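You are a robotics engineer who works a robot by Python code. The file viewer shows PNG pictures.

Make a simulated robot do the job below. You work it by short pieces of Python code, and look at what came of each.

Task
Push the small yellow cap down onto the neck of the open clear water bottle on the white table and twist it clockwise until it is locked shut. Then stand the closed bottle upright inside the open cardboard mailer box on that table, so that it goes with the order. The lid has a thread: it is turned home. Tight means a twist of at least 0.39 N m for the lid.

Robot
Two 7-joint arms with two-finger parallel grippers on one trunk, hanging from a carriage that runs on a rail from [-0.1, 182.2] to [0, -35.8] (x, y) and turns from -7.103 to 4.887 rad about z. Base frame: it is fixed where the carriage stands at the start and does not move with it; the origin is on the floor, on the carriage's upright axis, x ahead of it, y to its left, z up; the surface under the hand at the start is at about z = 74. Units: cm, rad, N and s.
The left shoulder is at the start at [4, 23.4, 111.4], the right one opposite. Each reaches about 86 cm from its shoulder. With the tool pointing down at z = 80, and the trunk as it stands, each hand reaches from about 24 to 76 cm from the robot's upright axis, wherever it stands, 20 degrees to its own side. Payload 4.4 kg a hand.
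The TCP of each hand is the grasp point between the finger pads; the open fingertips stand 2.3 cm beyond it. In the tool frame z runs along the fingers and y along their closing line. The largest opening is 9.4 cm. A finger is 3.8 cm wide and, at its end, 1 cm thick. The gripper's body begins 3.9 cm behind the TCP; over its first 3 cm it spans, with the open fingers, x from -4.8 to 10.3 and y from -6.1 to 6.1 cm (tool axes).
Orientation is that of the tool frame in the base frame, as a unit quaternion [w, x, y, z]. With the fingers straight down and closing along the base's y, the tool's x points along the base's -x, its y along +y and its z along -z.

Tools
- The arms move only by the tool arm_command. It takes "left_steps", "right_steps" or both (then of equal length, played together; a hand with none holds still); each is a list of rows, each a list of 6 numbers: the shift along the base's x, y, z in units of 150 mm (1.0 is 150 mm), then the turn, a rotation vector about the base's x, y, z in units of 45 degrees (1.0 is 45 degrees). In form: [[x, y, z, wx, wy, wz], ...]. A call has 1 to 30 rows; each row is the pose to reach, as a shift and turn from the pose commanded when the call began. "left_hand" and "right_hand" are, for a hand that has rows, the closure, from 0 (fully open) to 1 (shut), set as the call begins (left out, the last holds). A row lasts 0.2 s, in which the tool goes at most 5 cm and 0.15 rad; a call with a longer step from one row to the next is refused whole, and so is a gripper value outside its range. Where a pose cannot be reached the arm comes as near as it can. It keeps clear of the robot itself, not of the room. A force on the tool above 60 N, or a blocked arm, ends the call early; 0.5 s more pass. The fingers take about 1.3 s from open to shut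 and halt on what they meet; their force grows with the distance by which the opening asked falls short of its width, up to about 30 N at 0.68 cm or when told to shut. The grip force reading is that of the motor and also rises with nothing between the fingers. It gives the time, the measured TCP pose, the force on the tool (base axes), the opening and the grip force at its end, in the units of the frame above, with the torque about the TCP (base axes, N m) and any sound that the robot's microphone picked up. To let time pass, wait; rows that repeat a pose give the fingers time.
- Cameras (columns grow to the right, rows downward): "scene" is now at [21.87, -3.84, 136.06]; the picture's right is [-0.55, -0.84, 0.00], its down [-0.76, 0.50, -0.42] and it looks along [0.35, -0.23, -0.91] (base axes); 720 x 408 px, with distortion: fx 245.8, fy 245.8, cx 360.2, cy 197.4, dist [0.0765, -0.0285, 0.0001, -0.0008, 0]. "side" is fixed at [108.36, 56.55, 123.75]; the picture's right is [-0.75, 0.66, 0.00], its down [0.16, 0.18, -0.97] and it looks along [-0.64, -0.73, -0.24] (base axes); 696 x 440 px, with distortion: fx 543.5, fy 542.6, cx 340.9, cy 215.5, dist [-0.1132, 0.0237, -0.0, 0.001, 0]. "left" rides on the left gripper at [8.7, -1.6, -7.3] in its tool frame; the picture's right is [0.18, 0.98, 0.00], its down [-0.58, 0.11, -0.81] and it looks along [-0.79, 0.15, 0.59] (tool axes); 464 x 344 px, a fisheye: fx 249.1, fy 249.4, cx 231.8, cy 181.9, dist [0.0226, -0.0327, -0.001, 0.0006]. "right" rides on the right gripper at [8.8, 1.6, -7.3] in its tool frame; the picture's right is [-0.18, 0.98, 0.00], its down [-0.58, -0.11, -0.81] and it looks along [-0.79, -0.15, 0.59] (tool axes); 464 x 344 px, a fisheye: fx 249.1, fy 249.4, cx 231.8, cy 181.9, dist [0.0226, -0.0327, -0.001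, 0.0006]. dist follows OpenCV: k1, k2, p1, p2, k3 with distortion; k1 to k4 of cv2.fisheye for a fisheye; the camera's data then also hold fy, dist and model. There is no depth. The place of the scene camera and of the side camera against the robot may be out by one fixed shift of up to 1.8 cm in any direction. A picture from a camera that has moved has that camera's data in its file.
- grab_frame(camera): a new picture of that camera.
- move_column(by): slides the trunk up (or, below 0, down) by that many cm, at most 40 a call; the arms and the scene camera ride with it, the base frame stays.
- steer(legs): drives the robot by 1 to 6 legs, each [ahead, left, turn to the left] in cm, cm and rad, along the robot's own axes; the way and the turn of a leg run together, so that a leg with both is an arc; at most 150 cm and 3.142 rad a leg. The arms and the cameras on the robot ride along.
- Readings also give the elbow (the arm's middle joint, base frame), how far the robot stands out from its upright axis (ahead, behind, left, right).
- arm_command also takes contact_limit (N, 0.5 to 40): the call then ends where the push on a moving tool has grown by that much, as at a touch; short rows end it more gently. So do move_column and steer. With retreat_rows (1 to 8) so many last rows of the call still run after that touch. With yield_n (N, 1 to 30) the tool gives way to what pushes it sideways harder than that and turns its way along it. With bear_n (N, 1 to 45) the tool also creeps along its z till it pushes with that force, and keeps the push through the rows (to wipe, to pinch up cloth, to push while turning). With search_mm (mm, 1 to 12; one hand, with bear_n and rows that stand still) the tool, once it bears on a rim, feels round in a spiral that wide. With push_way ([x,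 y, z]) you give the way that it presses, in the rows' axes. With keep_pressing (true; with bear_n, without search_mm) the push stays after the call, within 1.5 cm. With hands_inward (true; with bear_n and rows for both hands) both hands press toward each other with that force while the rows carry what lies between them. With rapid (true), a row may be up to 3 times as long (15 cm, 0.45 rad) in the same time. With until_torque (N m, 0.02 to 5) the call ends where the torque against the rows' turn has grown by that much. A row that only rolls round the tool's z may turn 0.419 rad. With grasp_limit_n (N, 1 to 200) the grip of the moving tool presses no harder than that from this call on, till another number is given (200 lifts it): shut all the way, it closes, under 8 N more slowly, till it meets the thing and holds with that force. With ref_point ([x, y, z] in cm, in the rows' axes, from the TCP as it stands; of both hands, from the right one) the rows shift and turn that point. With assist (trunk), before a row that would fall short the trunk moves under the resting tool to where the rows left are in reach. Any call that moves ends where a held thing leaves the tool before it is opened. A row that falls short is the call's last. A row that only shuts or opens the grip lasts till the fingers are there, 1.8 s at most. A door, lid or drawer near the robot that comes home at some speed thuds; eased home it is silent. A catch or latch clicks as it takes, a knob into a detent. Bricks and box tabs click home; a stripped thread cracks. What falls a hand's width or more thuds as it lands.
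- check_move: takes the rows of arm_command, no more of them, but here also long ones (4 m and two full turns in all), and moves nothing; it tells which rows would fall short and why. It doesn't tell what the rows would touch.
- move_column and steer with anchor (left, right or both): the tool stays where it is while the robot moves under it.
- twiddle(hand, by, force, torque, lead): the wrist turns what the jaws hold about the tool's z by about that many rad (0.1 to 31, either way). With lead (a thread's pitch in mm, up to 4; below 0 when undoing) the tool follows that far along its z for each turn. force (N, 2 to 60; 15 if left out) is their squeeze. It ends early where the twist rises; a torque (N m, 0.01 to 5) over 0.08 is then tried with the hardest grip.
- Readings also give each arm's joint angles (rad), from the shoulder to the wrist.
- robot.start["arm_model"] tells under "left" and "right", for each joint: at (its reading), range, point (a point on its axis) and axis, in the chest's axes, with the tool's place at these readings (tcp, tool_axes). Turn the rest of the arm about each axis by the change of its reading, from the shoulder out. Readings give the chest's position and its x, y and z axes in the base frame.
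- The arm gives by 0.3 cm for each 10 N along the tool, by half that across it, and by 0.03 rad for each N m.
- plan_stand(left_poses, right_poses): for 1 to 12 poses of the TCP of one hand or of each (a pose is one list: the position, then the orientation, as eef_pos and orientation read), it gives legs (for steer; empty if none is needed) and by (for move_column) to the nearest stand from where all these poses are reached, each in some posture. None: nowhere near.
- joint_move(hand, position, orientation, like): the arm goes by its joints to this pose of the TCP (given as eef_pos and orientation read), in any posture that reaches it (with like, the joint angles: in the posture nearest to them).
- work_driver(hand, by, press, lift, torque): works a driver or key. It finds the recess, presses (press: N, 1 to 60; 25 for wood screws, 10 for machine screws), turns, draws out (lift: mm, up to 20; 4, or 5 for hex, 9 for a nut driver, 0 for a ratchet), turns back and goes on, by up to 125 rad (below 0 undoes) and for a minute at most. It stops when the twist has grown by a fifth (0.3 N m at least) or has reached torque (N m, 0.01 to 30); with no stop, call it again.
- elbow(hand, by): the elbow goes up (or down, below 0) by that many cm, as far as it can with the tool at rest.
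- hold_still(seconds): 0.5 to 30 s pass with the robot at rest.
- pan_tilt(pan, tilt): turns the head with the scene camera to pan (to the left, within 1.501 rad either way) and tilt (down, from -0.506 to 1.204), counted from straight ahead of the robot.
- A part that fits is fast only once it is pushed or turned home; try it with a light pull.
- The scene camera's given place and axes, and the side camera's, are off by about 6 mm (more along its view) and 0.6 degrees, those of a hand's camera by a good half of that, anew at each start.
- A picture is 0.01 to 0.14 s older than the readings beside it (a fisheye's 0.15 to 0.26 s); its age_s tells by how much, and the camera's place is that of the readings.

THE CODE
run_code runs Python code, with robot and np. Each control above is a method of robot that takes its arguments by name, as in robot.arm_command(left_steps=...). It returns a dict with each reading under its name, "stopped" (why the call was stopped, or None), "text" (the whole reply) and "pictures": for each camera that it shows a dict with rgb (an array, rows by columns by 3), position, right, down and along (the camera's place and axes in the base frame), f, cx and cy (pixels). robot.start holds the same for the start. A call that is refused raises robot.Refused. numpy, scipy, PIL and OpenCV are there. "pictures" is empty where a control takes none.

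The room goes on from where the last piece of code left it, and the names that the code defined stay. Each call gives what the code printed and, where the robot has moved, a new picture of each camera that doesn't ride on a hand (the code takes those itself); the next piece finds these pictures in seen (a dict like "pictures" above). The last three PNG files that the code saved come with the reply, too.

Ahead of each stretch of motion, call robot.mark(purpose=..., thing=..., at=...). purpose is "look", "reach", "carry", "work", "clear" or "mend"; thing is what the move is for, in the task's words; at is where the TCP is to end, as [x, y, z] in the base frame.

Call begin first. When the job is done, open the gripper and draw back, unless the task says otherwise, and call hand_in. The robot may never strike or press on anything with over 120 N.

Request:
begin()

```text
The code runs in /workdir/runs/start0.
clock: 0.0
left_eef_pos: [44.54, -5.17, 109.78]
left_orientation: [0.0, 0.0, 1.0, -0.001]
left_ft_force: [0.4, 0.2, 0.3]
left_ft_torque: [0.01, 0.0, 0.05]
left_finger_gap: 9.43
left_grasp_force: 0.2
left_joint angles: [1.55, 0.096, -1.129, 1.67, 1.595, -2.011, 1.576]
left_elbow: [41.47, 24.42, 111.78]
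right_eef_pos: [33.62, -46.73, 111.9]
right_orientation: [0.0, 0.0, 1.0, 0.0]
right_ft_force: [-0.2, 0.0, -0.6]
right_ft_torque: [0.02, 0.01, -0.01]
right_finger_gap: 9.39
right_grasp_force: 0.0
right_joint angles: [0.276, 2.016, -0.084, 2.073, 2.046, -1.545, 0.415]
right_elbow: [2.64, -57.29, 127.23]
trunk travel left (down, up): [-33.1, 43.9]
robot x, y, heading: [-0.23, -0.14, -0.002]
stands out: [49.9, 9.4, 30.8, 65.4]
chest position: [-0.01, 0.07, 111.43]
chest axes: [[1.0, 0.0, 0.0], [0.0, 1.0, 0.0], [0.0, 0.0, 1.0]]
head pan, tilt: [-0.579, 1.141]
at 0 s; pictures: scene, side
```

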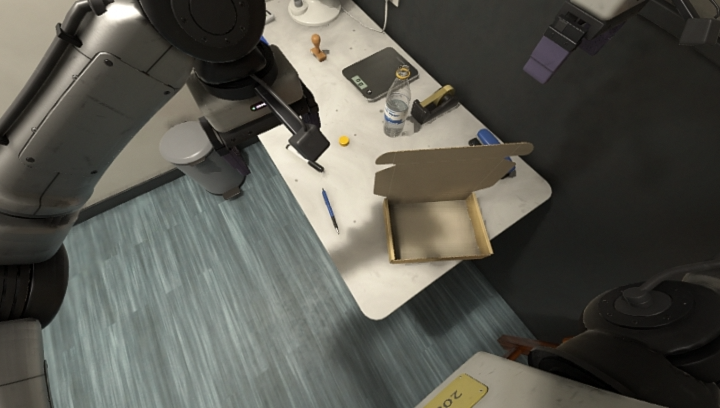

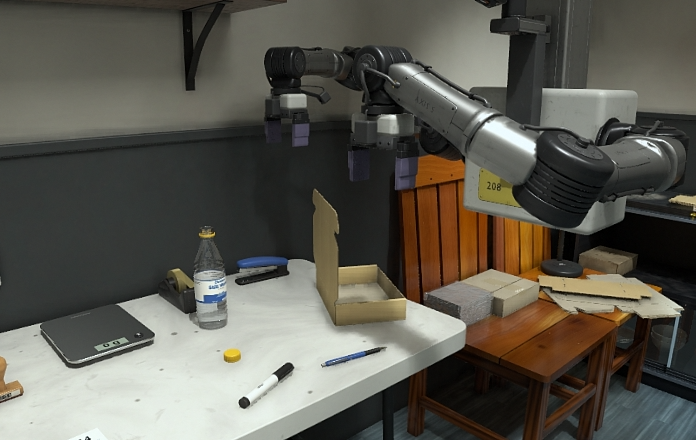

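```python
import cv2, json
from PIL import Image
print(robot.start.keys())
print(robot.start['arm_model'])
P={}
for c in ['scene','side','left','right']:
    r=robot.grab_frame(camera=c)
    p=r['pictures'][c]; P[c]=p
    print(c,{k:v for k,v in p.items() if k!='rgb'})
def save(p,name,s=2,crop=None):
    im=p['rgb'] if isinstance(p,dict) else p
    if crop: im=im[crop[1]:crop[3],crop[0]:crop[2]]
    im=cv2.resize(np.ascontiguousarray(im),None,fx=s,fy=s,interpolation=cv2.INTER_CUBIC)
    Image.fromarray(im).save(name)
save(P['left'],'l.png'); save(P['right'],'r.png'); save(P['scene'],'s.png',4,(240,0,570,330))
```

```text
dict_keys(['stopped', 'text', 'clock', 'left_eef_pos', 'left_orientation', 'left_ft_force', 'left_ft_torque', 'left_finger_gap', 'left_grasp_force', 'left_joint angles', 'left_elbow', 'right_eef_pos', 'right_orientation', 'right_ft_force', 'right_ft_torque', 'right_finger_gap', 'right_grasp_force', 'right_joint angles', 'right_elbow', 'trunk travel left (down, up)', 'robot x, y, heading', 'stands out', 'chest position', 'chest axes', 'head pan, tilt', 'pictures', 'arm_model'])
{'left': {'at': [1.5502, 0.09617, -1.12975, 1.66993, 1.59488, -2.0101, 1.57586], 'range': [[-1.15192, 2.96706], [-0.40143, 2.56563], [-2.56563, 2.56563], [0.03491, 2.51327], [-2.86234, 2.86234], [-2.00713, 2.00713], [-3.00197, 3.00197]], 'point': [[4.0, 16.14, 0.0], [4.0, 23.43, 0.0], [15.18, 24.51, -0.23], [41.57, 24.21, 0.56], [44.66, 14.81, 5.06], [44.59, -5.23, 14.46], [44.58, -5.23, 8.96]], 'axis': [[0.0, -1.0, 0.0], [0.0206, 0.0, 0.9998], [-0.9952, -0.096, 0.0205], [0.0223, -0.4248, -0.905], [0.0033, 0.9052, -0.4249], [-1.0, 0.0037, 0.0001], [0.0001, -0.0004, 1.0]], 'slides': [False, False, False, False, False, False, False], 'tcp': [44.58, -5.22, -1.74], 'tool_axes': [[-1.0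, -0.0013, 0.0001], [-0.0013, 1.0, 0.0004], [-0.0001, 0.0004, -1.0]]}, 'right': {'at': [0.27524, 2.01516, -0.08395, 2.07293, 2.04622, -1.54531, 0.41574], 'range': [[-1.15192, 2.96706], [-0.40143, 2.56563], [-2.56563, 2.56563], [0.03491, 2.51327], [-2.86234, 2.86234], [-2.00713, 2.00713], [-3.00197, 3.00197]], 'point': [[4.0, -16.14, 0.0], [4.0, -23.44, 0.0], [2.69, -33.58, 4.65], [2.69, -57.36, 16.11], [13.37, -55.69, 17.28], [33.62, -46.77, 16.71], [33.62, -46.78, 11.21]], 'axis': [[0.0, -1.0, 0.0], [-0.9624, 0.0, -0.2717], [-0.1168, -0.9029, 0.4137], [-0.1637, 0.4284, 0.8887], [0.9148, 0.403, -0.0257], [0.4031, -0.9151, 0.0003], [-0.0001, -0.0004, -1.0]], 'slides': [False, False, False, False, False, False, False], 'tcp': [33.62, -46.78, 0.51], 'tool_axes': [[-1.0, 0.0008, 0.0001], [0.0008, 1.0, -0.0004], [-0.0001, -0.0004, -1.0]]}}
scene {'position': array([ 21.87,  -3.84, 136.06]), 'right': array([-0.5477, -0.8367,  0.    ]), 'down': array([-0.761 ,  0.4981, -0.4156]), 'along': array([ 0.3477, -0.2276, -0.9096]), 'f': 245.8, 'cx': 360.2, 'cy': 197.4, 'fy': 245.8, 'dist': array([ 0.0765, -0.0285,  0.0001, -0.0008,  0.    ]), 'model': 'radial', 'age_s': 0.047}
side {'position': array([108.36,  56.55, 123.75]), 'right': array([-0.7532,  0.6578,  0.    ]), 'down': array([ 0.1584,  0.1814, -0.9706]), 'along': array([-0.6384, -0.731 , -0.2408]), 'f': 543.5, 'cx': 340.9, 'cy': 215.5, 'fy': 542.6, 'dist': array([-0.1132,  0.0237, -0.    ,  0.001 ,  0.    ]), 'model': 'radial', 'age_s': 0.033}
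left {'position': array([ 35.91,  -6.96, 116.97]), 'right': array([-1.853e-01,  9.827e-01,  9.000e-04]), 'down': array([0.5817, 0.1089, 0.8061]), 'along': array([ 0.7921,  0.1499, -0.5919]), 'f': 249.1, 'cx': 231.8, 'cy': 181.9, 'fy': 249.4, 'dist': array([ 0.0226, -0.0327, -0.001 ,  0.0006]), 'model': 'fisheye', 'age_s': 0.191}
right {'position': array([ 24.87, -45.1 , 118.99]), 'right': array([ 0.186 ,  0.9826, -0.0019]), 'down': array([ 0.5819, -0.1087,  0.806 ]), 'along': array([ 0.7917, -0.151 , -0.5919]), 'f': 249.1, 'cx': 231.8, 'cy': 181.9, 'fy': 249.4, 'dist': array([ 0.0226, -0.0327, -0.001 ,  0.0006]), 'model': 'fisheye', 'age_s': 0.205}
at 0 s; pictures: l.png, r.png, s.png
```

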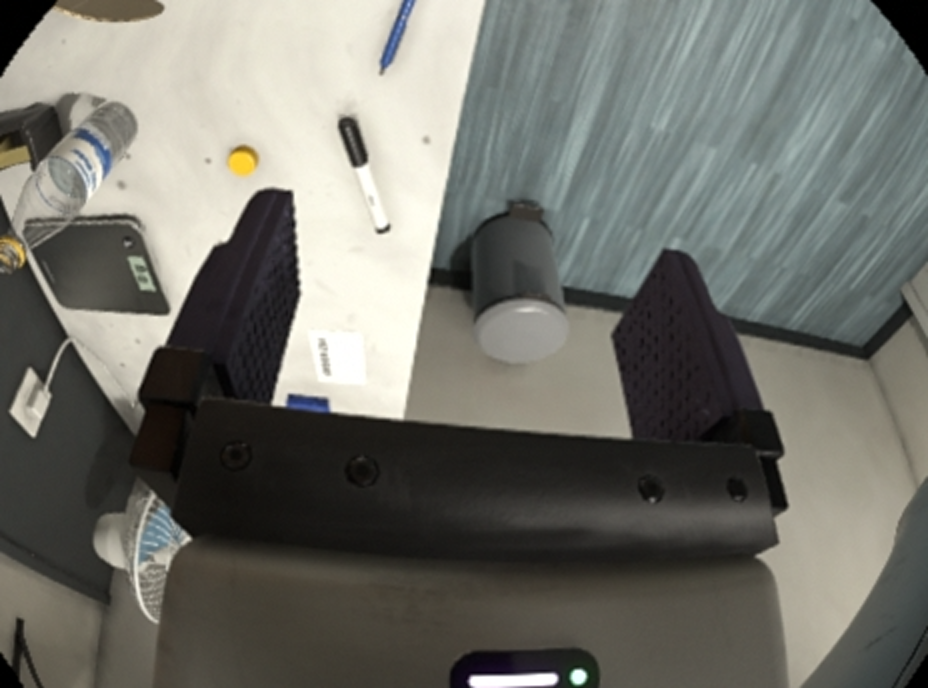

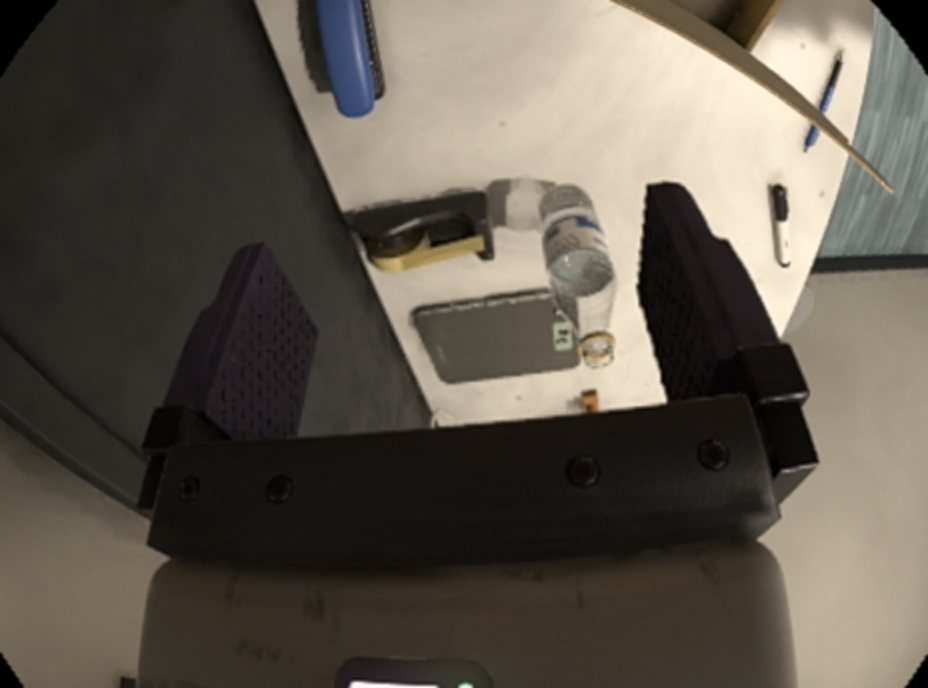

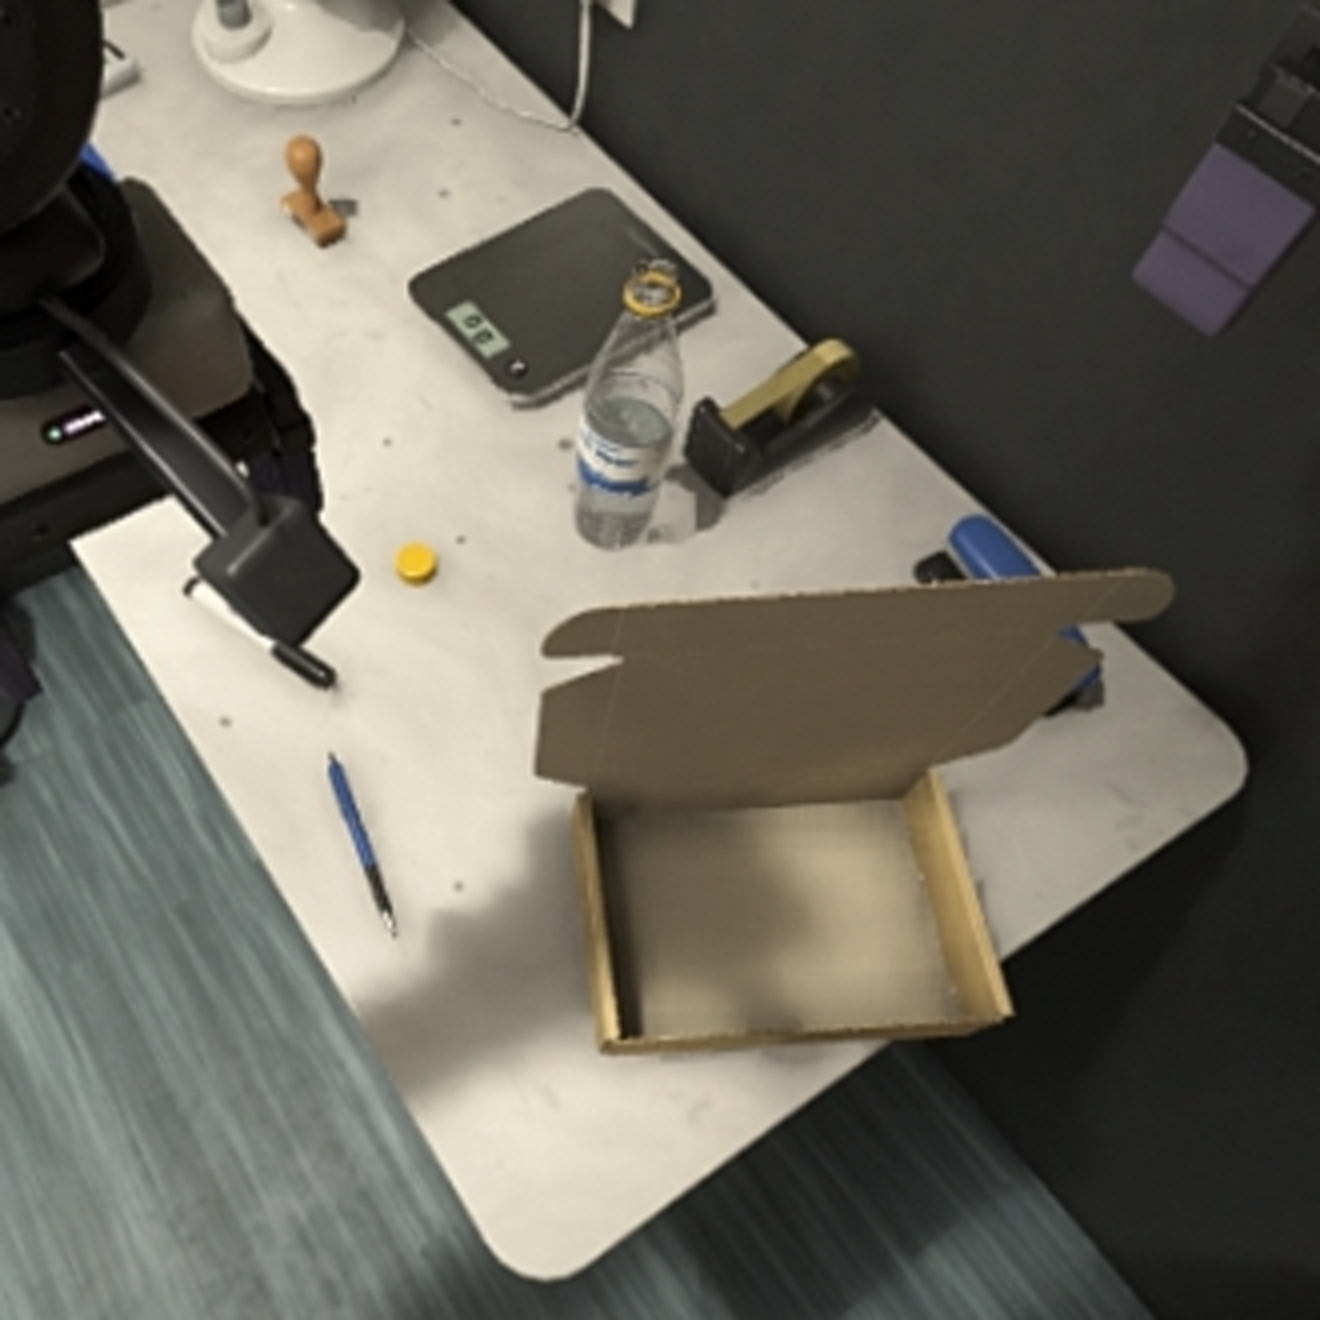

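```python
def ray(p,u,v):
    K=np.array([[p['f'],0,p['cx']],[0,p.get('fy',p['f']),p['cy']],[0,0,1]])
    pt=np.array([[[u,v]]],float)
    if p['model']=='fisheye': n=cv2.fisheye.undistortPoints(pt,K,np.array(p['dist'],float).reshape(4,1))[0,0]
    else: n=cv2.undistortPointsIter(pt,K,np.array(p['dist'],float),None,None,(3,100,1e-9))[0,0]
    d=n[0]*np.array(p['right'])+n[1]*np.array(p['down'])+np.array(p['along'])
    return np.array(p['position'],float),d/np.linalg.norm(d)
def proj(p,X):
    X=np.atleast_2d(np.array(X,float))-p['position']
    c=np.stack([X@p['right'],X@p['down'],X@p['along']],1)
    K=np.array([[p['f'],0,p['cx']],[0,p.get('fy',p['f']),p['cy']],[0,0,1]])
    if p['model']=='fisheye': o,_=cv2.fisheye.projectPoints(c.reshape(-1,1,3),np.zeros(3),np.zeros(3),K,np.array(p['dist'],float))
    else: o,_=cv2.projectPoints(c,np.zeros(3),np.zeros(3),K,np.array(p['dist'],float))
    return o.reshape(-1,2)
def onz(p,u,v,z):
    o,d=ray(p,u,v); return o+d*(z-o[2])/d[2]
def tri(obs):
    A=np.zeros((3,3));b=np.zeros(3);R=[]
    for p,u,v in obs:
        o,d=ray(p,u,v);M=np.eye(3)-np.outer(d,d);A+=M;b+=M@o;R.append((o,M))
    X=np.linalg.solve(A,b)
    return X,[round(float(np.linalg.norm(M@(X-o))),2) for o,M in R]
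def zoom(p,box,s,grid=10,pts=None):
    x0,y0,x1,y1=box
    im=cv2.resize(np.ascontiguousarray(p['rgb'][y0:y1,x0:x1]),None,fx=s,fy=s,interpolation=cv2.INTER_CUBIC)
    for x in range((x0//grid+1)*grid,x1,grid):
        X=int((x-x0+.5)*s); cv2.line(im,(X,0),(X,7),(255,0,0),1); cv2.putText(im,str(x),(X-12,20),0,.4,(255,0,0),1)
    for y in range((y0//grid+1)*grid,y1,grid):
        Y=int((y-y0+.5)*s); cv2.line(im,(0,Y),(7,Y),(255,0,0),1); cv2.putText(im,str(y),(9,Y+4),0,.4,(255,0,0),1)
    if pts is not None:
        for u,v in pts: cv2.circle(im,(int((u-x0+.5)*s),int((v-y0+.5)*s)),1,(255,0,255),-1)
    return im
def sv(im,n): Image.fromarray(im).save(n)
sv(zoom(P['side'],(150,210,290,375),7),'a.png')
sv(zoom(P['scene'],(325,50,445,160),9),'b.png')
sv(np.hstack([zoom(P['left'],(0,35,135,155),6),zoom(P['right'],(250,80,330,200),6)]),'c.png')
```

```text
at 0 s; pictures: a.png, b.png, c.png
```

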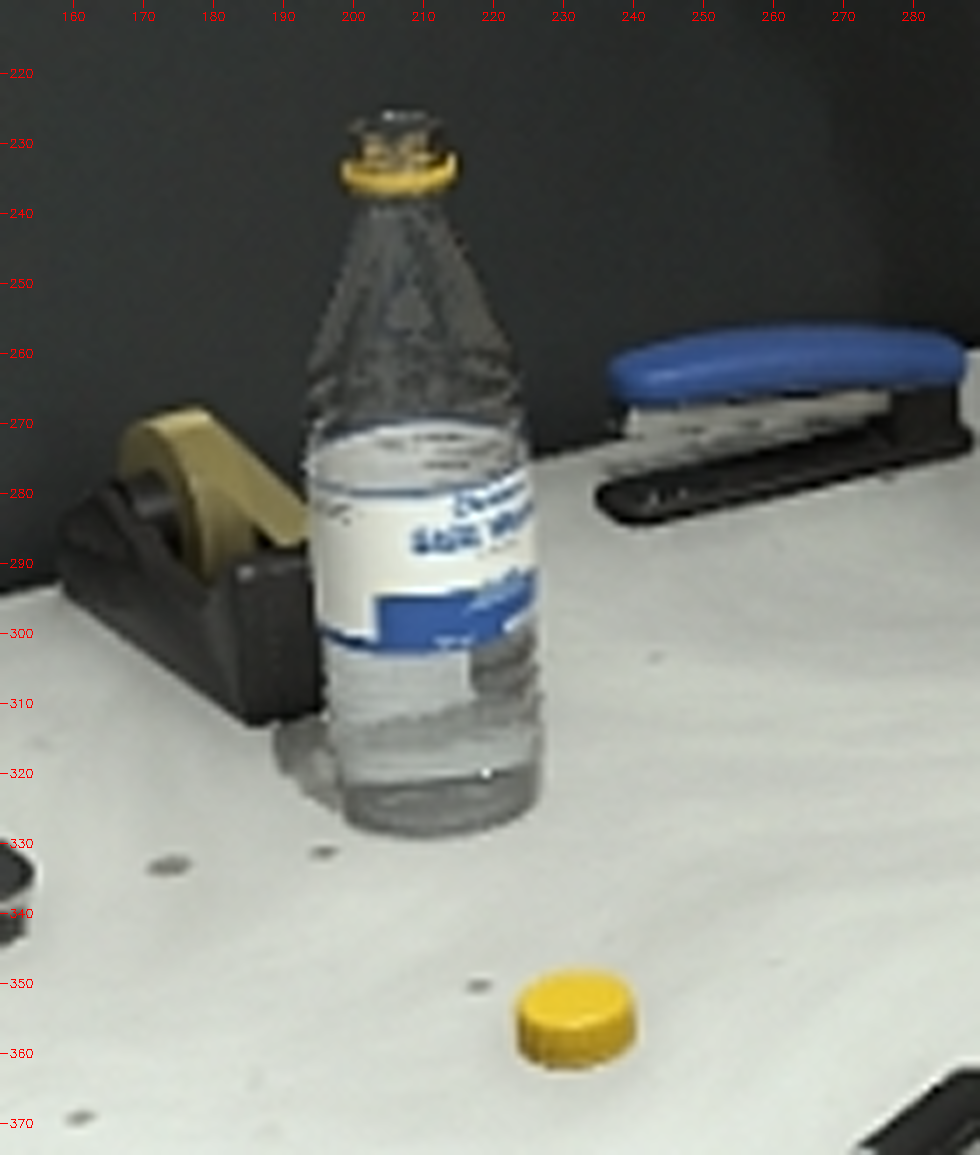

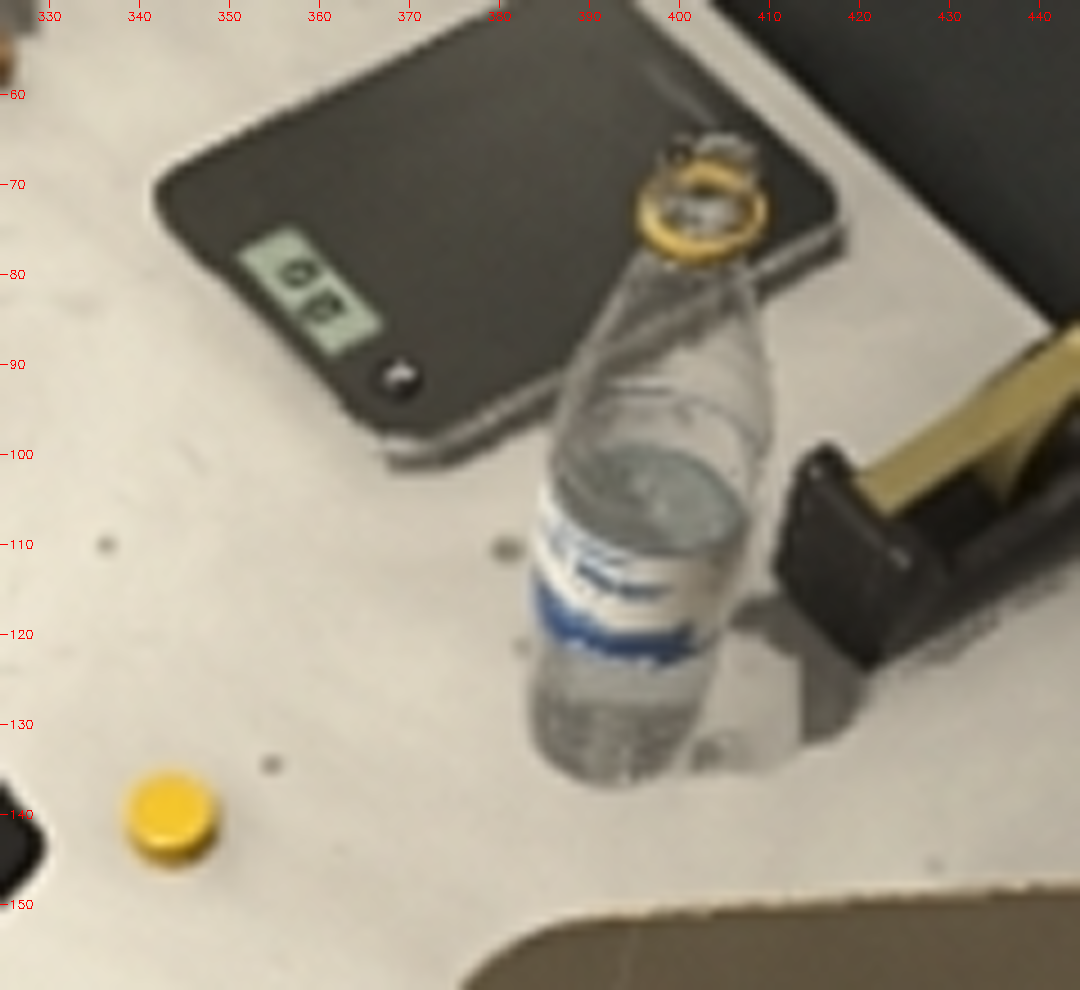

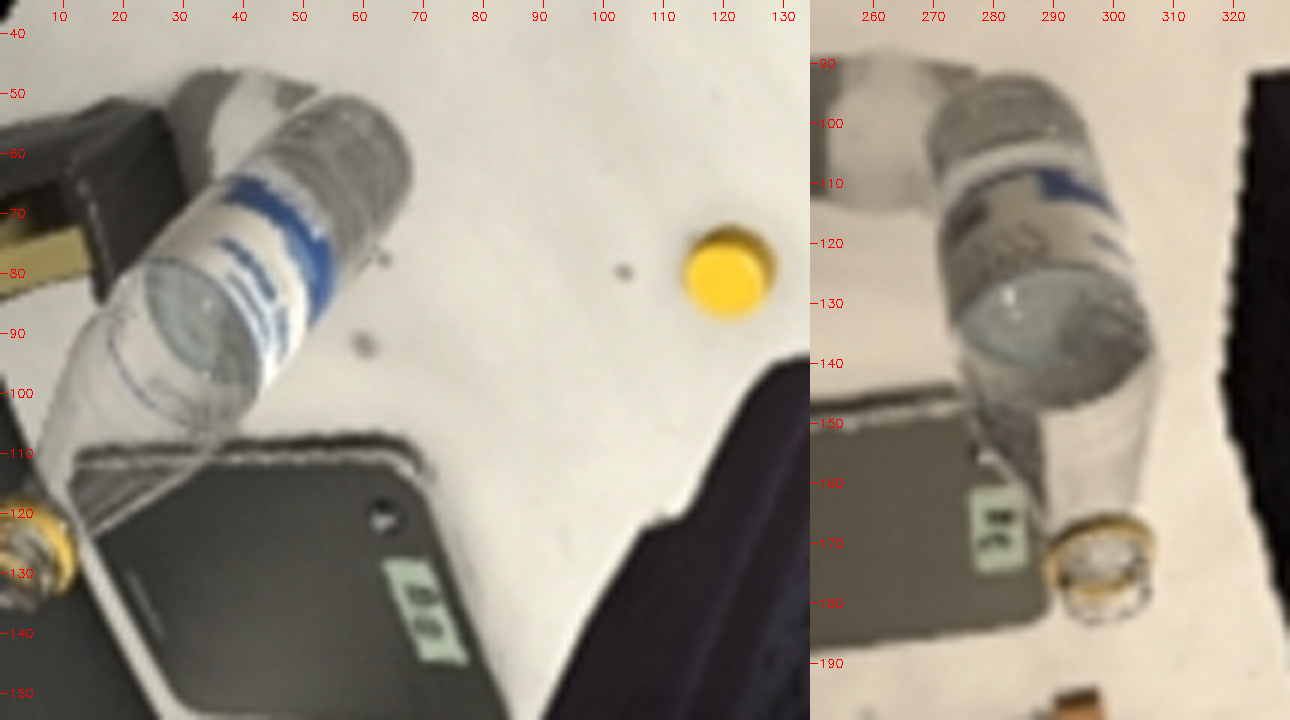

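```python
S,C,L,R=P['side'],P['scene'],P['left'],P['right']
obs={'cap':[(S,231.8,352.3),(C,343.6,139.8),(L,120.3,81.3)],
'ring':[(S,206.6,233.8),(C,402.5,73.1),(L,4.5,125.5),(R,297.7,172)],
's1':[(S,218,350.3),(C,354.6,134.5),(L,103.5,79.8)],
's2':[(S,173.6,333.2),(C,380.8,110.6),(L,60.2,92)],
's3':[(S,195.5,331.2),(C,382.3,121.3),(L,63.5,77.6)],
's4':[(S,161,369.2),(C,336.3,110)]}
for k,o in obs.items(): print(k,tri(o))
print(tri(obs['ring'][2:]))
sv(zoom(S,(225,175,480,430),5,20),'a.png')
sv(zoom(C,(280,110,560,330),5,20),'b.png')
sv(np.vstack([zoom(L,(20,0,260,125),5,20),zoom(R,(224,0,464,145),5,20)]),'c.png')
```

```text
cap (array([ 63.77614715, -25.1240389 ,  74.77239805]), [0.23, 0.5, 0.74])
ring (array([ 59.3973564 , -40.45747907,  93.48657875]), [0.44, 0.66, 0.35, 0.77])
s1 (array([ 64.36410856, -29.50308543,  73.59778826]), [0.22, 0.54, 0.76])
s2 (array([ 67.85352168, -41.95941324,  73.51461653]), [0.26, 0.52, 0.77])
s3 (array([ 63.88951444, -39.86100763,  73.54248949]), [0.28, 0.52, 0.79])
s4 (array([ 76.12264541, -29.9516446 ,  73.85472566]), [0.21, 0.21])
(array([ 59.06832695, -40.15738656,  93.12475731]), [0.21, 0.21])
at 0 s; pictures: a.png, b.png, c.png
```

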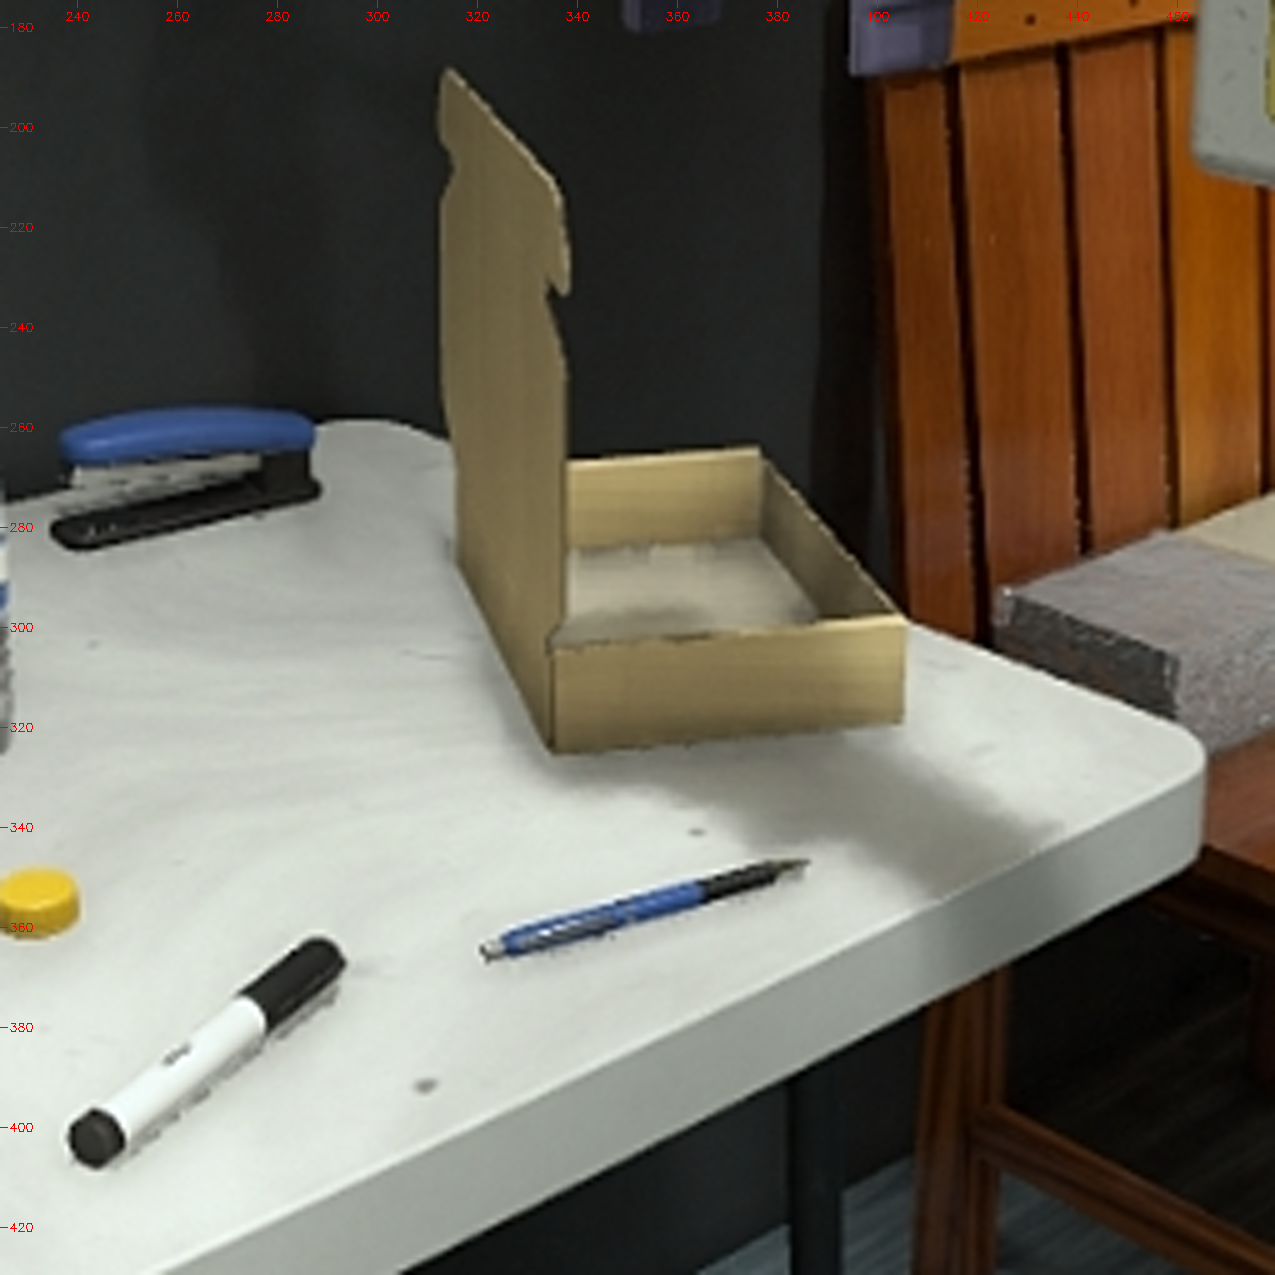

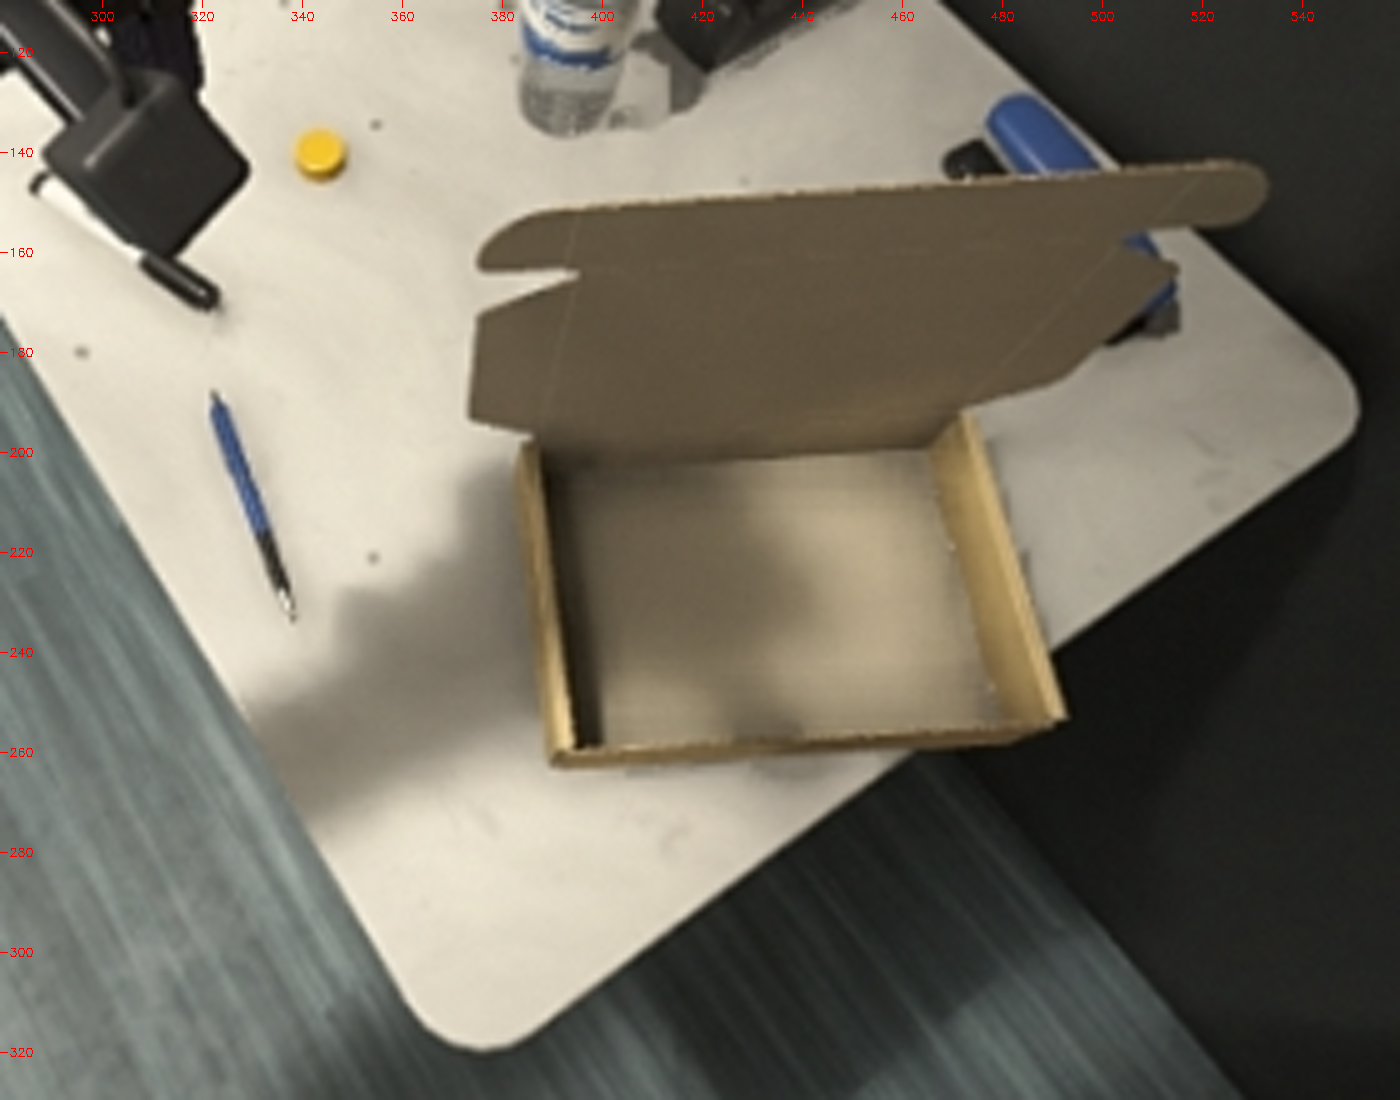

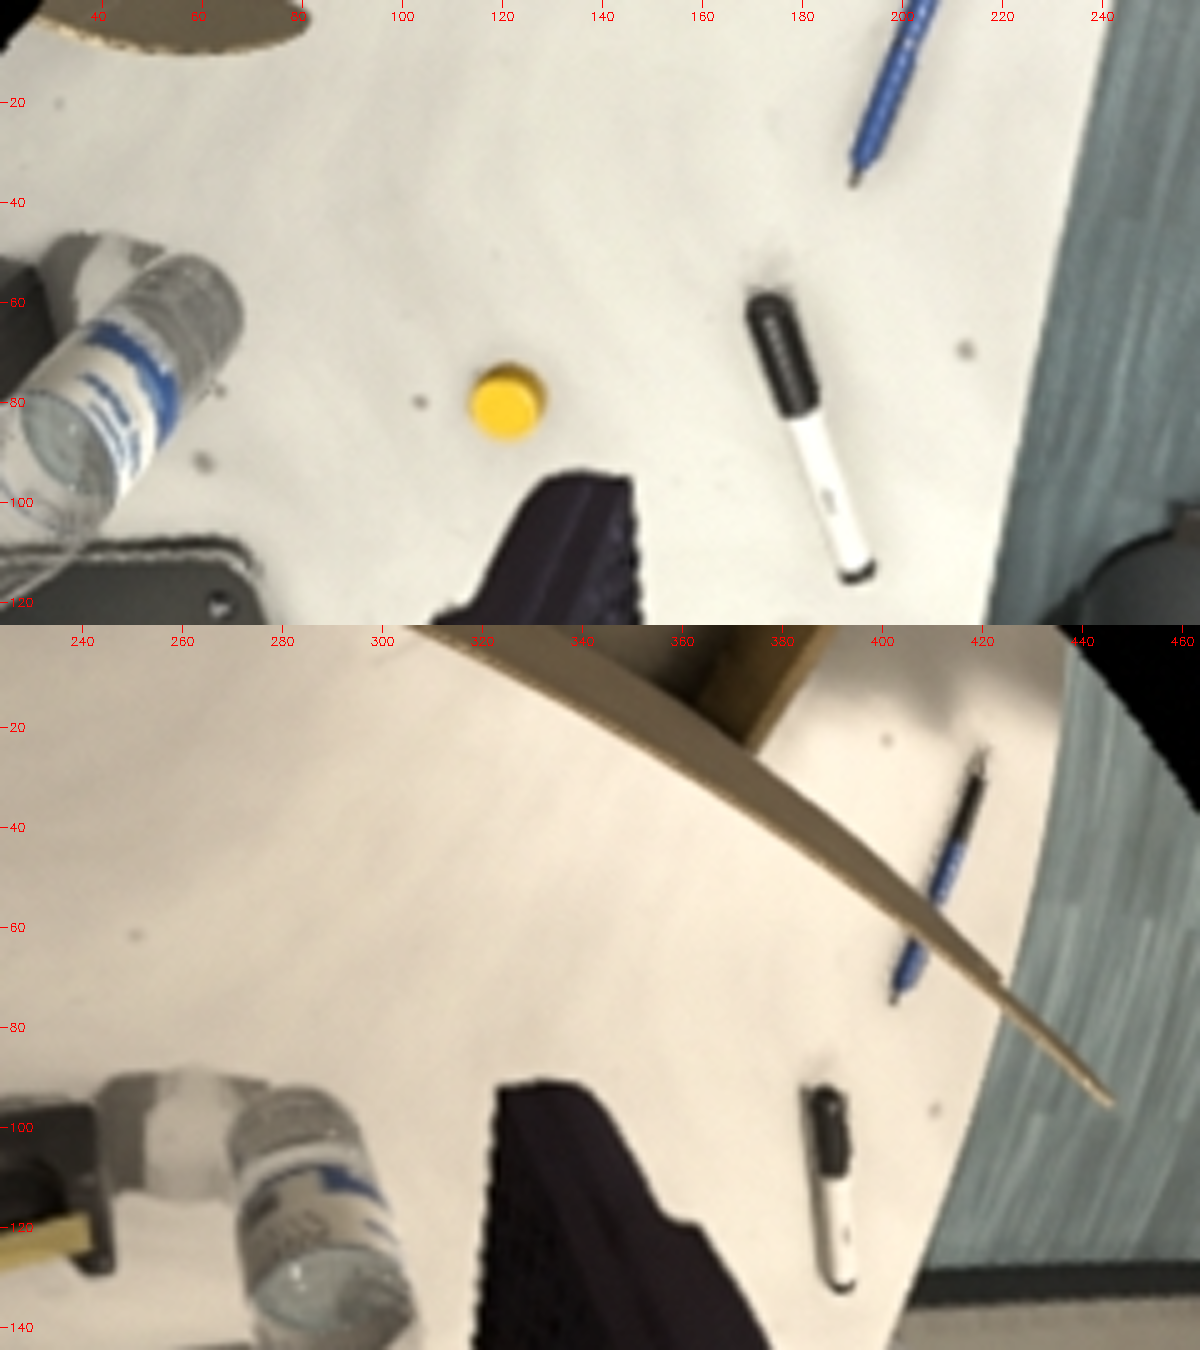

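```python
from scipy.spatial.transform import Rotation as Rot
from scipy.optimize import least_squares
def q2R(q): return Rot.from_quat([q[1],q[2],q[3],q[0]]).as_matrix()
def R2q(M):
    q=Rot.from_matrix(M).as_quat(); return [q[3],q[0],q[1],q[2]]
st=robot.start
S['cam']='side';C['cam']='scene';L['cam']='left';R['cam']='right'
def spot(p,u,v,r=3):
    g=p['rgb'].astype(float).mean(2); x,y=int(round(u)),int(round(v))
    w=g[y-r:y+r+1,x-r:x+r+1]; bg=np.median(w); w=np.clip(bg-w-4,0,None)
    yy,xx=np.mgrid[y-r:y+r+1,x-r:x+r+1]
    return (p,(w*xx).sum()/w.sum(),(w*yy).sum()/w.sum())
obs.update({'s5':[(S,309.7,391.5),(C,296,180),(L,212.7,69.5),(R,410.7,96.6)],
's6':[(S,364,341),(C,354.2,221),(R,401,22.5)],
's7':[(C,428.5,145.5),(L,31.5,20.2),(R,250.8,61.6),(S,243.3,303.4)],
'penb':[(S,321,365.2),(C,322.2,188),(L,190,36.7),(R,402,75.2)],
'pent':[(S,386.3,346.8),(C,338.5,233.2),(R,421,24)]})
for k in ['s1','s4','s5','s6','s7']:
    obs[k]=[spot(*o) for o in obs[k]]; print(k,[(o[0]['cam'],round(o[1],1),round(o[2],1)) for o in obs[k]])
cams=['side','scene','left','right']
def corr(p,cal):
    c=cal[p['cam']]; A=np.stack([p['right'],p['down'],p['along']],1)
    q=dict(p); q['position']=p['position']+A@c[:3]+(cal['shift'] if p['cam'] in('side','scene') else 0)
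    B=A@Rot.from_rotvec(c[3:]).as_matrix(); q['right'],q['down'],q['along']=B.T
    return q
def BA(obs,extra=None):
    names=list(obs); x0=np.r_[np.zeros(27),73.8,np.concatenate([tri(obs[k])[0] for k in names])]
    def un(x):
        cal={c:x[6*i:6*i+6] for i,c in enumerate(cams)}; cal['shift']=x[24:27]
        return cal,x[27],{k:x[28+3*i:31+3*i] for i,k in enumerate(names)}
    def res(x):
        cal,zt,X=un(x); r=[]
        for c in cams:
            s=1 if c in('side','scene') else .55
            r+=list(cal[c][:3]/(np.array([.4,.4,.6])*s))+list(cal[c][3:]/(.007*s))
        r+=list(cal['shift']/.8)
        for k in names:
            for p,u,v in obs[k]: r+=list((proj(corr(p,cal),X[k])[0]-[u,v])/(.3 if k[0]=='s' else .5))
            if k[0]=='s': r.append((X[k][2]-zt)/.03)
        if extra: r+=list(extra(cal,zt,X))
        return np.array(r)
    o=least_squares(res,x0); cov=np.linalg.inv(o.jac.T@o.jac); sd=un(np.sqrt(np.diag(cov)))
    return un(o.x),sd,o.cost
(cal,zt,X),sd,cost=BA(obs)
np.set_printoptions(precision=3,suppress=True)
print(cost,zt,sd[1]);print(cal)
for k in X: print(k,X[k],sd[2][k])
S2,C2,L2,R2=[corr(p,cal) for p in (S,C,L,R)]
print('box top corners')
for n,o in {'FL':[(S2,405.5,298),(C2,389.5,262.5)],'FR':[(S2,376.5,264),(C2,493,253)],'BL':[(S2,335,304),(C2,384.5,198)],'lidL':[(S2,338,232),(C2,375.5,163),(R2,446,96)],'lidR':[(S2,314,188.5),(C2,530,142)]}.items(): print(n,tri(o))
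for n,(u,v) in {'floorBR':(466,199.3),'floorBL':(394,202.5),'floorFR':(481,254),'tabcorner':(377,320),'edge1':(463,260),'edge2':(490,240),'corner2':(551,192),'edge3':(280,173),'back':(468,110),'tape':(421,123.5),'tape2':(411,113),'scale':(370,101.5),'scale2':(342,75)}.items(): print(n,onz(C2,u,v,zt))
```

```text
s1 [('side', np.float64(217.9), np.float64(350.4)), ('scene', np.float64(354.8), np.float64(134.5)), ('left', np.float64(103.5), np.float64(80.0))]
s4 [('side', np.float64(161.0), np.float64(369.2)), ('scene', np.float64(336.4), np.float64(110.1))]
s5 [('side', np.float64(309.7), np.float64(391.7)), ('scene', np.float64(295.9), np.float64(180.0)), ('left', np.float64(212.7), np.float64(69.6)), ('right', np.float64(410.7), np.float64(96.5))]
s6 [('side', np.float64(364.8), np.float64(340.1)), ('scene', np.float64(354.4), np.float64(221.4)), ('right', np.float64(401.3), np.float64(21.8))]
s7 [('scene', np.float64(428.4), np.float64(148.7)), ('left', np.float64(31.3), np.float64(20.2)), ('right', np.float64(250.6), np.float64(61.6)), ('side', np.float64(243.1), np.float64(301.5))]
44.974835425883626 73.00518468100627 0.3528054413071925
{'side': array([-0.191, -0.203,  0.026, -0.009,  0.005,  0.002]), 'scene': array([-0.157,  0.344,  0.055, -0.007,  0.007, -0.011]), 'left': array([ 0.002, -0.105,  0.013, -0.001, -0.001, -0.001]), 'right': array([-0.015,  0.111,  0.04 , -0.003, -0.001, -0.002]), 'shift': array([-0.254,  0.506,  0.115])}
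cap [ 63.44  -24.798  74.181] [0.308 0.215 0.358]
ring [ 59.174 -40.196  93.195] [0.293 0.209 0.263]
s1 [ 64.034 -29.204  73.   ] [0.307 0.208 0.353]
s2 [ 67.495 -41.607  73.002] [0.326 0.242 0.354]
s3 [ 63.523 -39.547  72.998] [0.31  0.232 0.354]
s4 [ 75.614 -29.432  73.01 ] [0.35  0.231 0.354]
s5 [59.464 -6.31  73.005] [0.289 0.222 0.353]
s6 [ 39.689 -13.669  73.015] [0.243 0.21  0.354]
s7 [ 47.92  -45.854  73.007] [0.262 0.236 0.354]
penb [ 52.941 -11.266  73.453] [0.272 0.211 0.359]
pent [39.135 -8.371 73.453] [0.252 0.231 0.363]
box top corners
FL (array([ 25.86 , -14.886,  77.668]), [0.44, 0.44])
FR (array([ 14.39 , -36.102,  77.327]), [0.26, 0.26])
BL (array([ 39.545, -22.922,  77.769]), [0.02, 0.02])
lidL (array([ 41.655, -19.356,  95.285]), [0.59, 0.65, 0.79])
lidR (array([ 27.918, -44.552,  97.877]), [0.47, 0.47])
floorBR [ 28.571 -43.407  73.005]
floorBL [ 38.497 -26.009  73.005]
floorFR [ 15.4   -36.11   73.005]
tabcorner [17.227 -5.657 73.005]
edge1 [ 16.665 -31.295  73.005]
edge2 [ 16.793 -40.601  73.005]
corner2 [ 17.825 -64.402  73.005]
edge3 [63.887 -3.5   73.005]
back [ 52.277 -65.821  73.005]
tape [ 56.262 -49.549  73.005]
tape2 [ 61.451 -49.473  73.005]
scale [ 72.807 -40.843  73.005]
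scale2 [ 88.192 -39.184  73.005]
at 0 s; pictures: none, as the robot has not moved
```

```python
obs['s6']=[(S,364,341),(C,354.2,221),(R,401,22.5)]
obs['s7']=[(C,428.5,145.6),(L,31.4,20.2),(R,250.7,61.6),(S,243.3,303.4)]
(cal,zt,X),sd,cost=BA(obs)
print(cost,zt,sd[1]);print(cal)
for k in ['cap','ring']: print(k,X[k],sd[2][k])
S2,C2,L2,R2=[corr(p,cal) for p in (S,C,L,R)]
print('cable',tri([(C2,383,31.5),(L2,35,169)]))
print('socket',tri([(C2,397.5,6),(L2,14.5,184)]))
def ony(p,u,v,y):
    o,d=ray(p,u,v); return o+d*(y-o[1])/d[1]
for yw in(-68,-72):
    print(yw,'bracket bottom',ony(S2,190,90,yw),'top',ony(S2,187,12,yw),'shelf end',ony(S2,228,14,yw),'rail',ony(S2,0,148,yw),ony(S2,260,130,yw),'chair',ony(S2,400,165,yw+5))
AM=st['arm_model']
def fk(h,q):
    m=AM[h]; T=np.eye(4); pts=[]
    for i in range(7):
        p=np.array(m['point'][i]);a=np.array(m['axis'][i]);a=a/np.linalg.norm(a)
        pts.append(T[:3,:3]@p+T[:3,3])
        Rr=Rot.from_rotvec(a*(q[i]-m['at'][i])).as_matrix();D=np.eye(4);D[:3,:3]=Rr;D[:3,3]=p-Rr@p;T=T@D
    return T[:3,:3]@np.array(m['tcp'])+T[:3,3],T[:3,:3]@np.array(m['tool_axes']).T,np.array(pts)
for h in AM:
    print(h,fk(h,np.zeros(7)))
r=robot.check_move(right_steps=[[(63.4-33.62)/15,(-24.8+46.73)/15,0,0,0,0],[(63.4-33.62)/15,(-24.8+46.73)/15,(76-111.9)/15,0,0,0]])
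print(r['text'],r.keys())
def sideR(az,tilt=0):
    z=np.array([np.cos(az)*np.cos(tilt),np.sin(az)*np.cos(tilt),-np.sin(tilt)]);x=np.array([np.cos(az)*np.sin(tilt),np.sin(az)*np.sin(tilt),np.cos(tilt)])
    return np.stack([x,np.cross(z,x),z],1)
def downR(yaw): return Rot.from_rotvec([0,0,yaw]).as_matrix()@np.diag([-1.,1,-1])
for az in(-45,-60,-75,-90):
  for tilt in (0,15):
    q=R2q(sideR(np.radians(az),np.radians(tilt)))
    r=robot.plan_stand(left_poses=[[59.2,-40.2,82]+q],right_poses=[[59.2,-40.2,96]+R2q(downR(0)),[63.4,-24.8,76]+R2q(downR(0))])
    print(az,tilt,r['text'])
save(S,'a.png',2)
```

```text
5.57533043648203 73.20360590556164 0.35135785692297183
{'side': array([-0.122,  0.06 ,  0.018, -0.001,  0.004,  0.001]), 'scene': array([-0.02 ,  0.268, -0.159, -0.004,  0.   , -0.002]), 'left': array([-0.023, -0.106, -0.058, -0.   , -0.001, -0.   ]), 'right': array([ 0.032,  0.148,  0.063, -0.002,  0.001, -0.002]), 'shift': array([-0.483,  0.365, -0.429])}
cap [ 63.21  -24.76   74.389] [0.307 0.214 0.356]
ring [ 58.937 -40.129  93.309] [0.292 0.208 0.263]
cable (array([ 98.781, -64.279,  73.445]), [0.3, 0.3])
socket (array([ 94.881, -66.676,  82.982]), [0.24, 0.24])
-68 bracket bottom [ 47.097 -68.    121.515] top [ 46.935 -68.    139.923] shelf end [ 35.766 -68.    140.139] rail [ 90.384 -68.    111.212] [ 27.18  -68.    110.491] chair [-23.34  -63.     96.417]
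-72 bracket bottom [ 45.147 -72.    121.459] top [ 44.979 -72.    140.457] shelf end [ 33.453 -72.    140.68 ] rail [ 89.82  -72.    110.826] [ 24.591 -72.    110.082] chair [-27.723 -67.     95.521]
left (array([  3.997,  23.438, -86.198]), array([[-1.,  0., -0.],
       [ 0.,  1.,  0.],
       [ 0.,  0., -1.]]), array([[  4.   ,  16.14 ,   0.   ],
       [  4.   ,  23.43 ,   0.   ],
       [  4.   ,  23.431, -11.234],
       [  7.129,  23.428, -37.452],
       [  4.002,  23.439, -47.863],
       [  3.995,  23.442, -69.998],
       [  3.997,  23.433, -75.498]]))
right (array([  3.993, -23.454, -86.192]), array([[-1., -0., -0.],
       [-0.,  1., -0.],
       [ 0., -0., -1.]]), array([[  4.   , -16.14 ,   0.   ],
       [  4.   , -23.44 ,   0.   ],
       [  4.002, -23.443, -11.232],
       [  7.124, -23.44 , -37.444],
       [  3.997, -23.447, -47.857],
       [  3.995, -23.449, -69.992],
       [  3.992, -23.457, -75.492]]))
right hand would fall short: row 1, 2 (row 1: joint 1, 2 at its end (1 is at the shoulder); short by 0.8 cm and 0.0 rad; another posture of the arm reaches the last pose; with assist the robot looks for a place from which the rows are in reach) dict_keys(['stopped', 'text', 'right hand would fall short', 'pictures'])
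-45 0 legs: [[0.02, -29.93, 0.0], [0.0, 0.0, 0.262]]
by: -20.0
-45 15 legs: [[0.02, -29.93, 0.0], [0.0, 0.0, 0.262]]
by: -20.0
-60 0 legs: [[0.02, -29.93, 0.0], [0.0, 0.0, 0.262]]
by: -20.0
-60 15 legs: [[0.02, -22.43, 0.0]]
by: -10.0
-75 0 legs: [[0.02, -22.43, 0.0]]
by: -20.0
-75 15 legs: [[0.02, -22.43, 0.0]]
by: -20.0
-90 0 legs: [[0.02, -22.43, 0.0]]
by: -20.0
-90 15 legs: [[0.02, -22.43, 0.0]]
by: -20.0
at 0 s; pictures: scene, side, a.png
```

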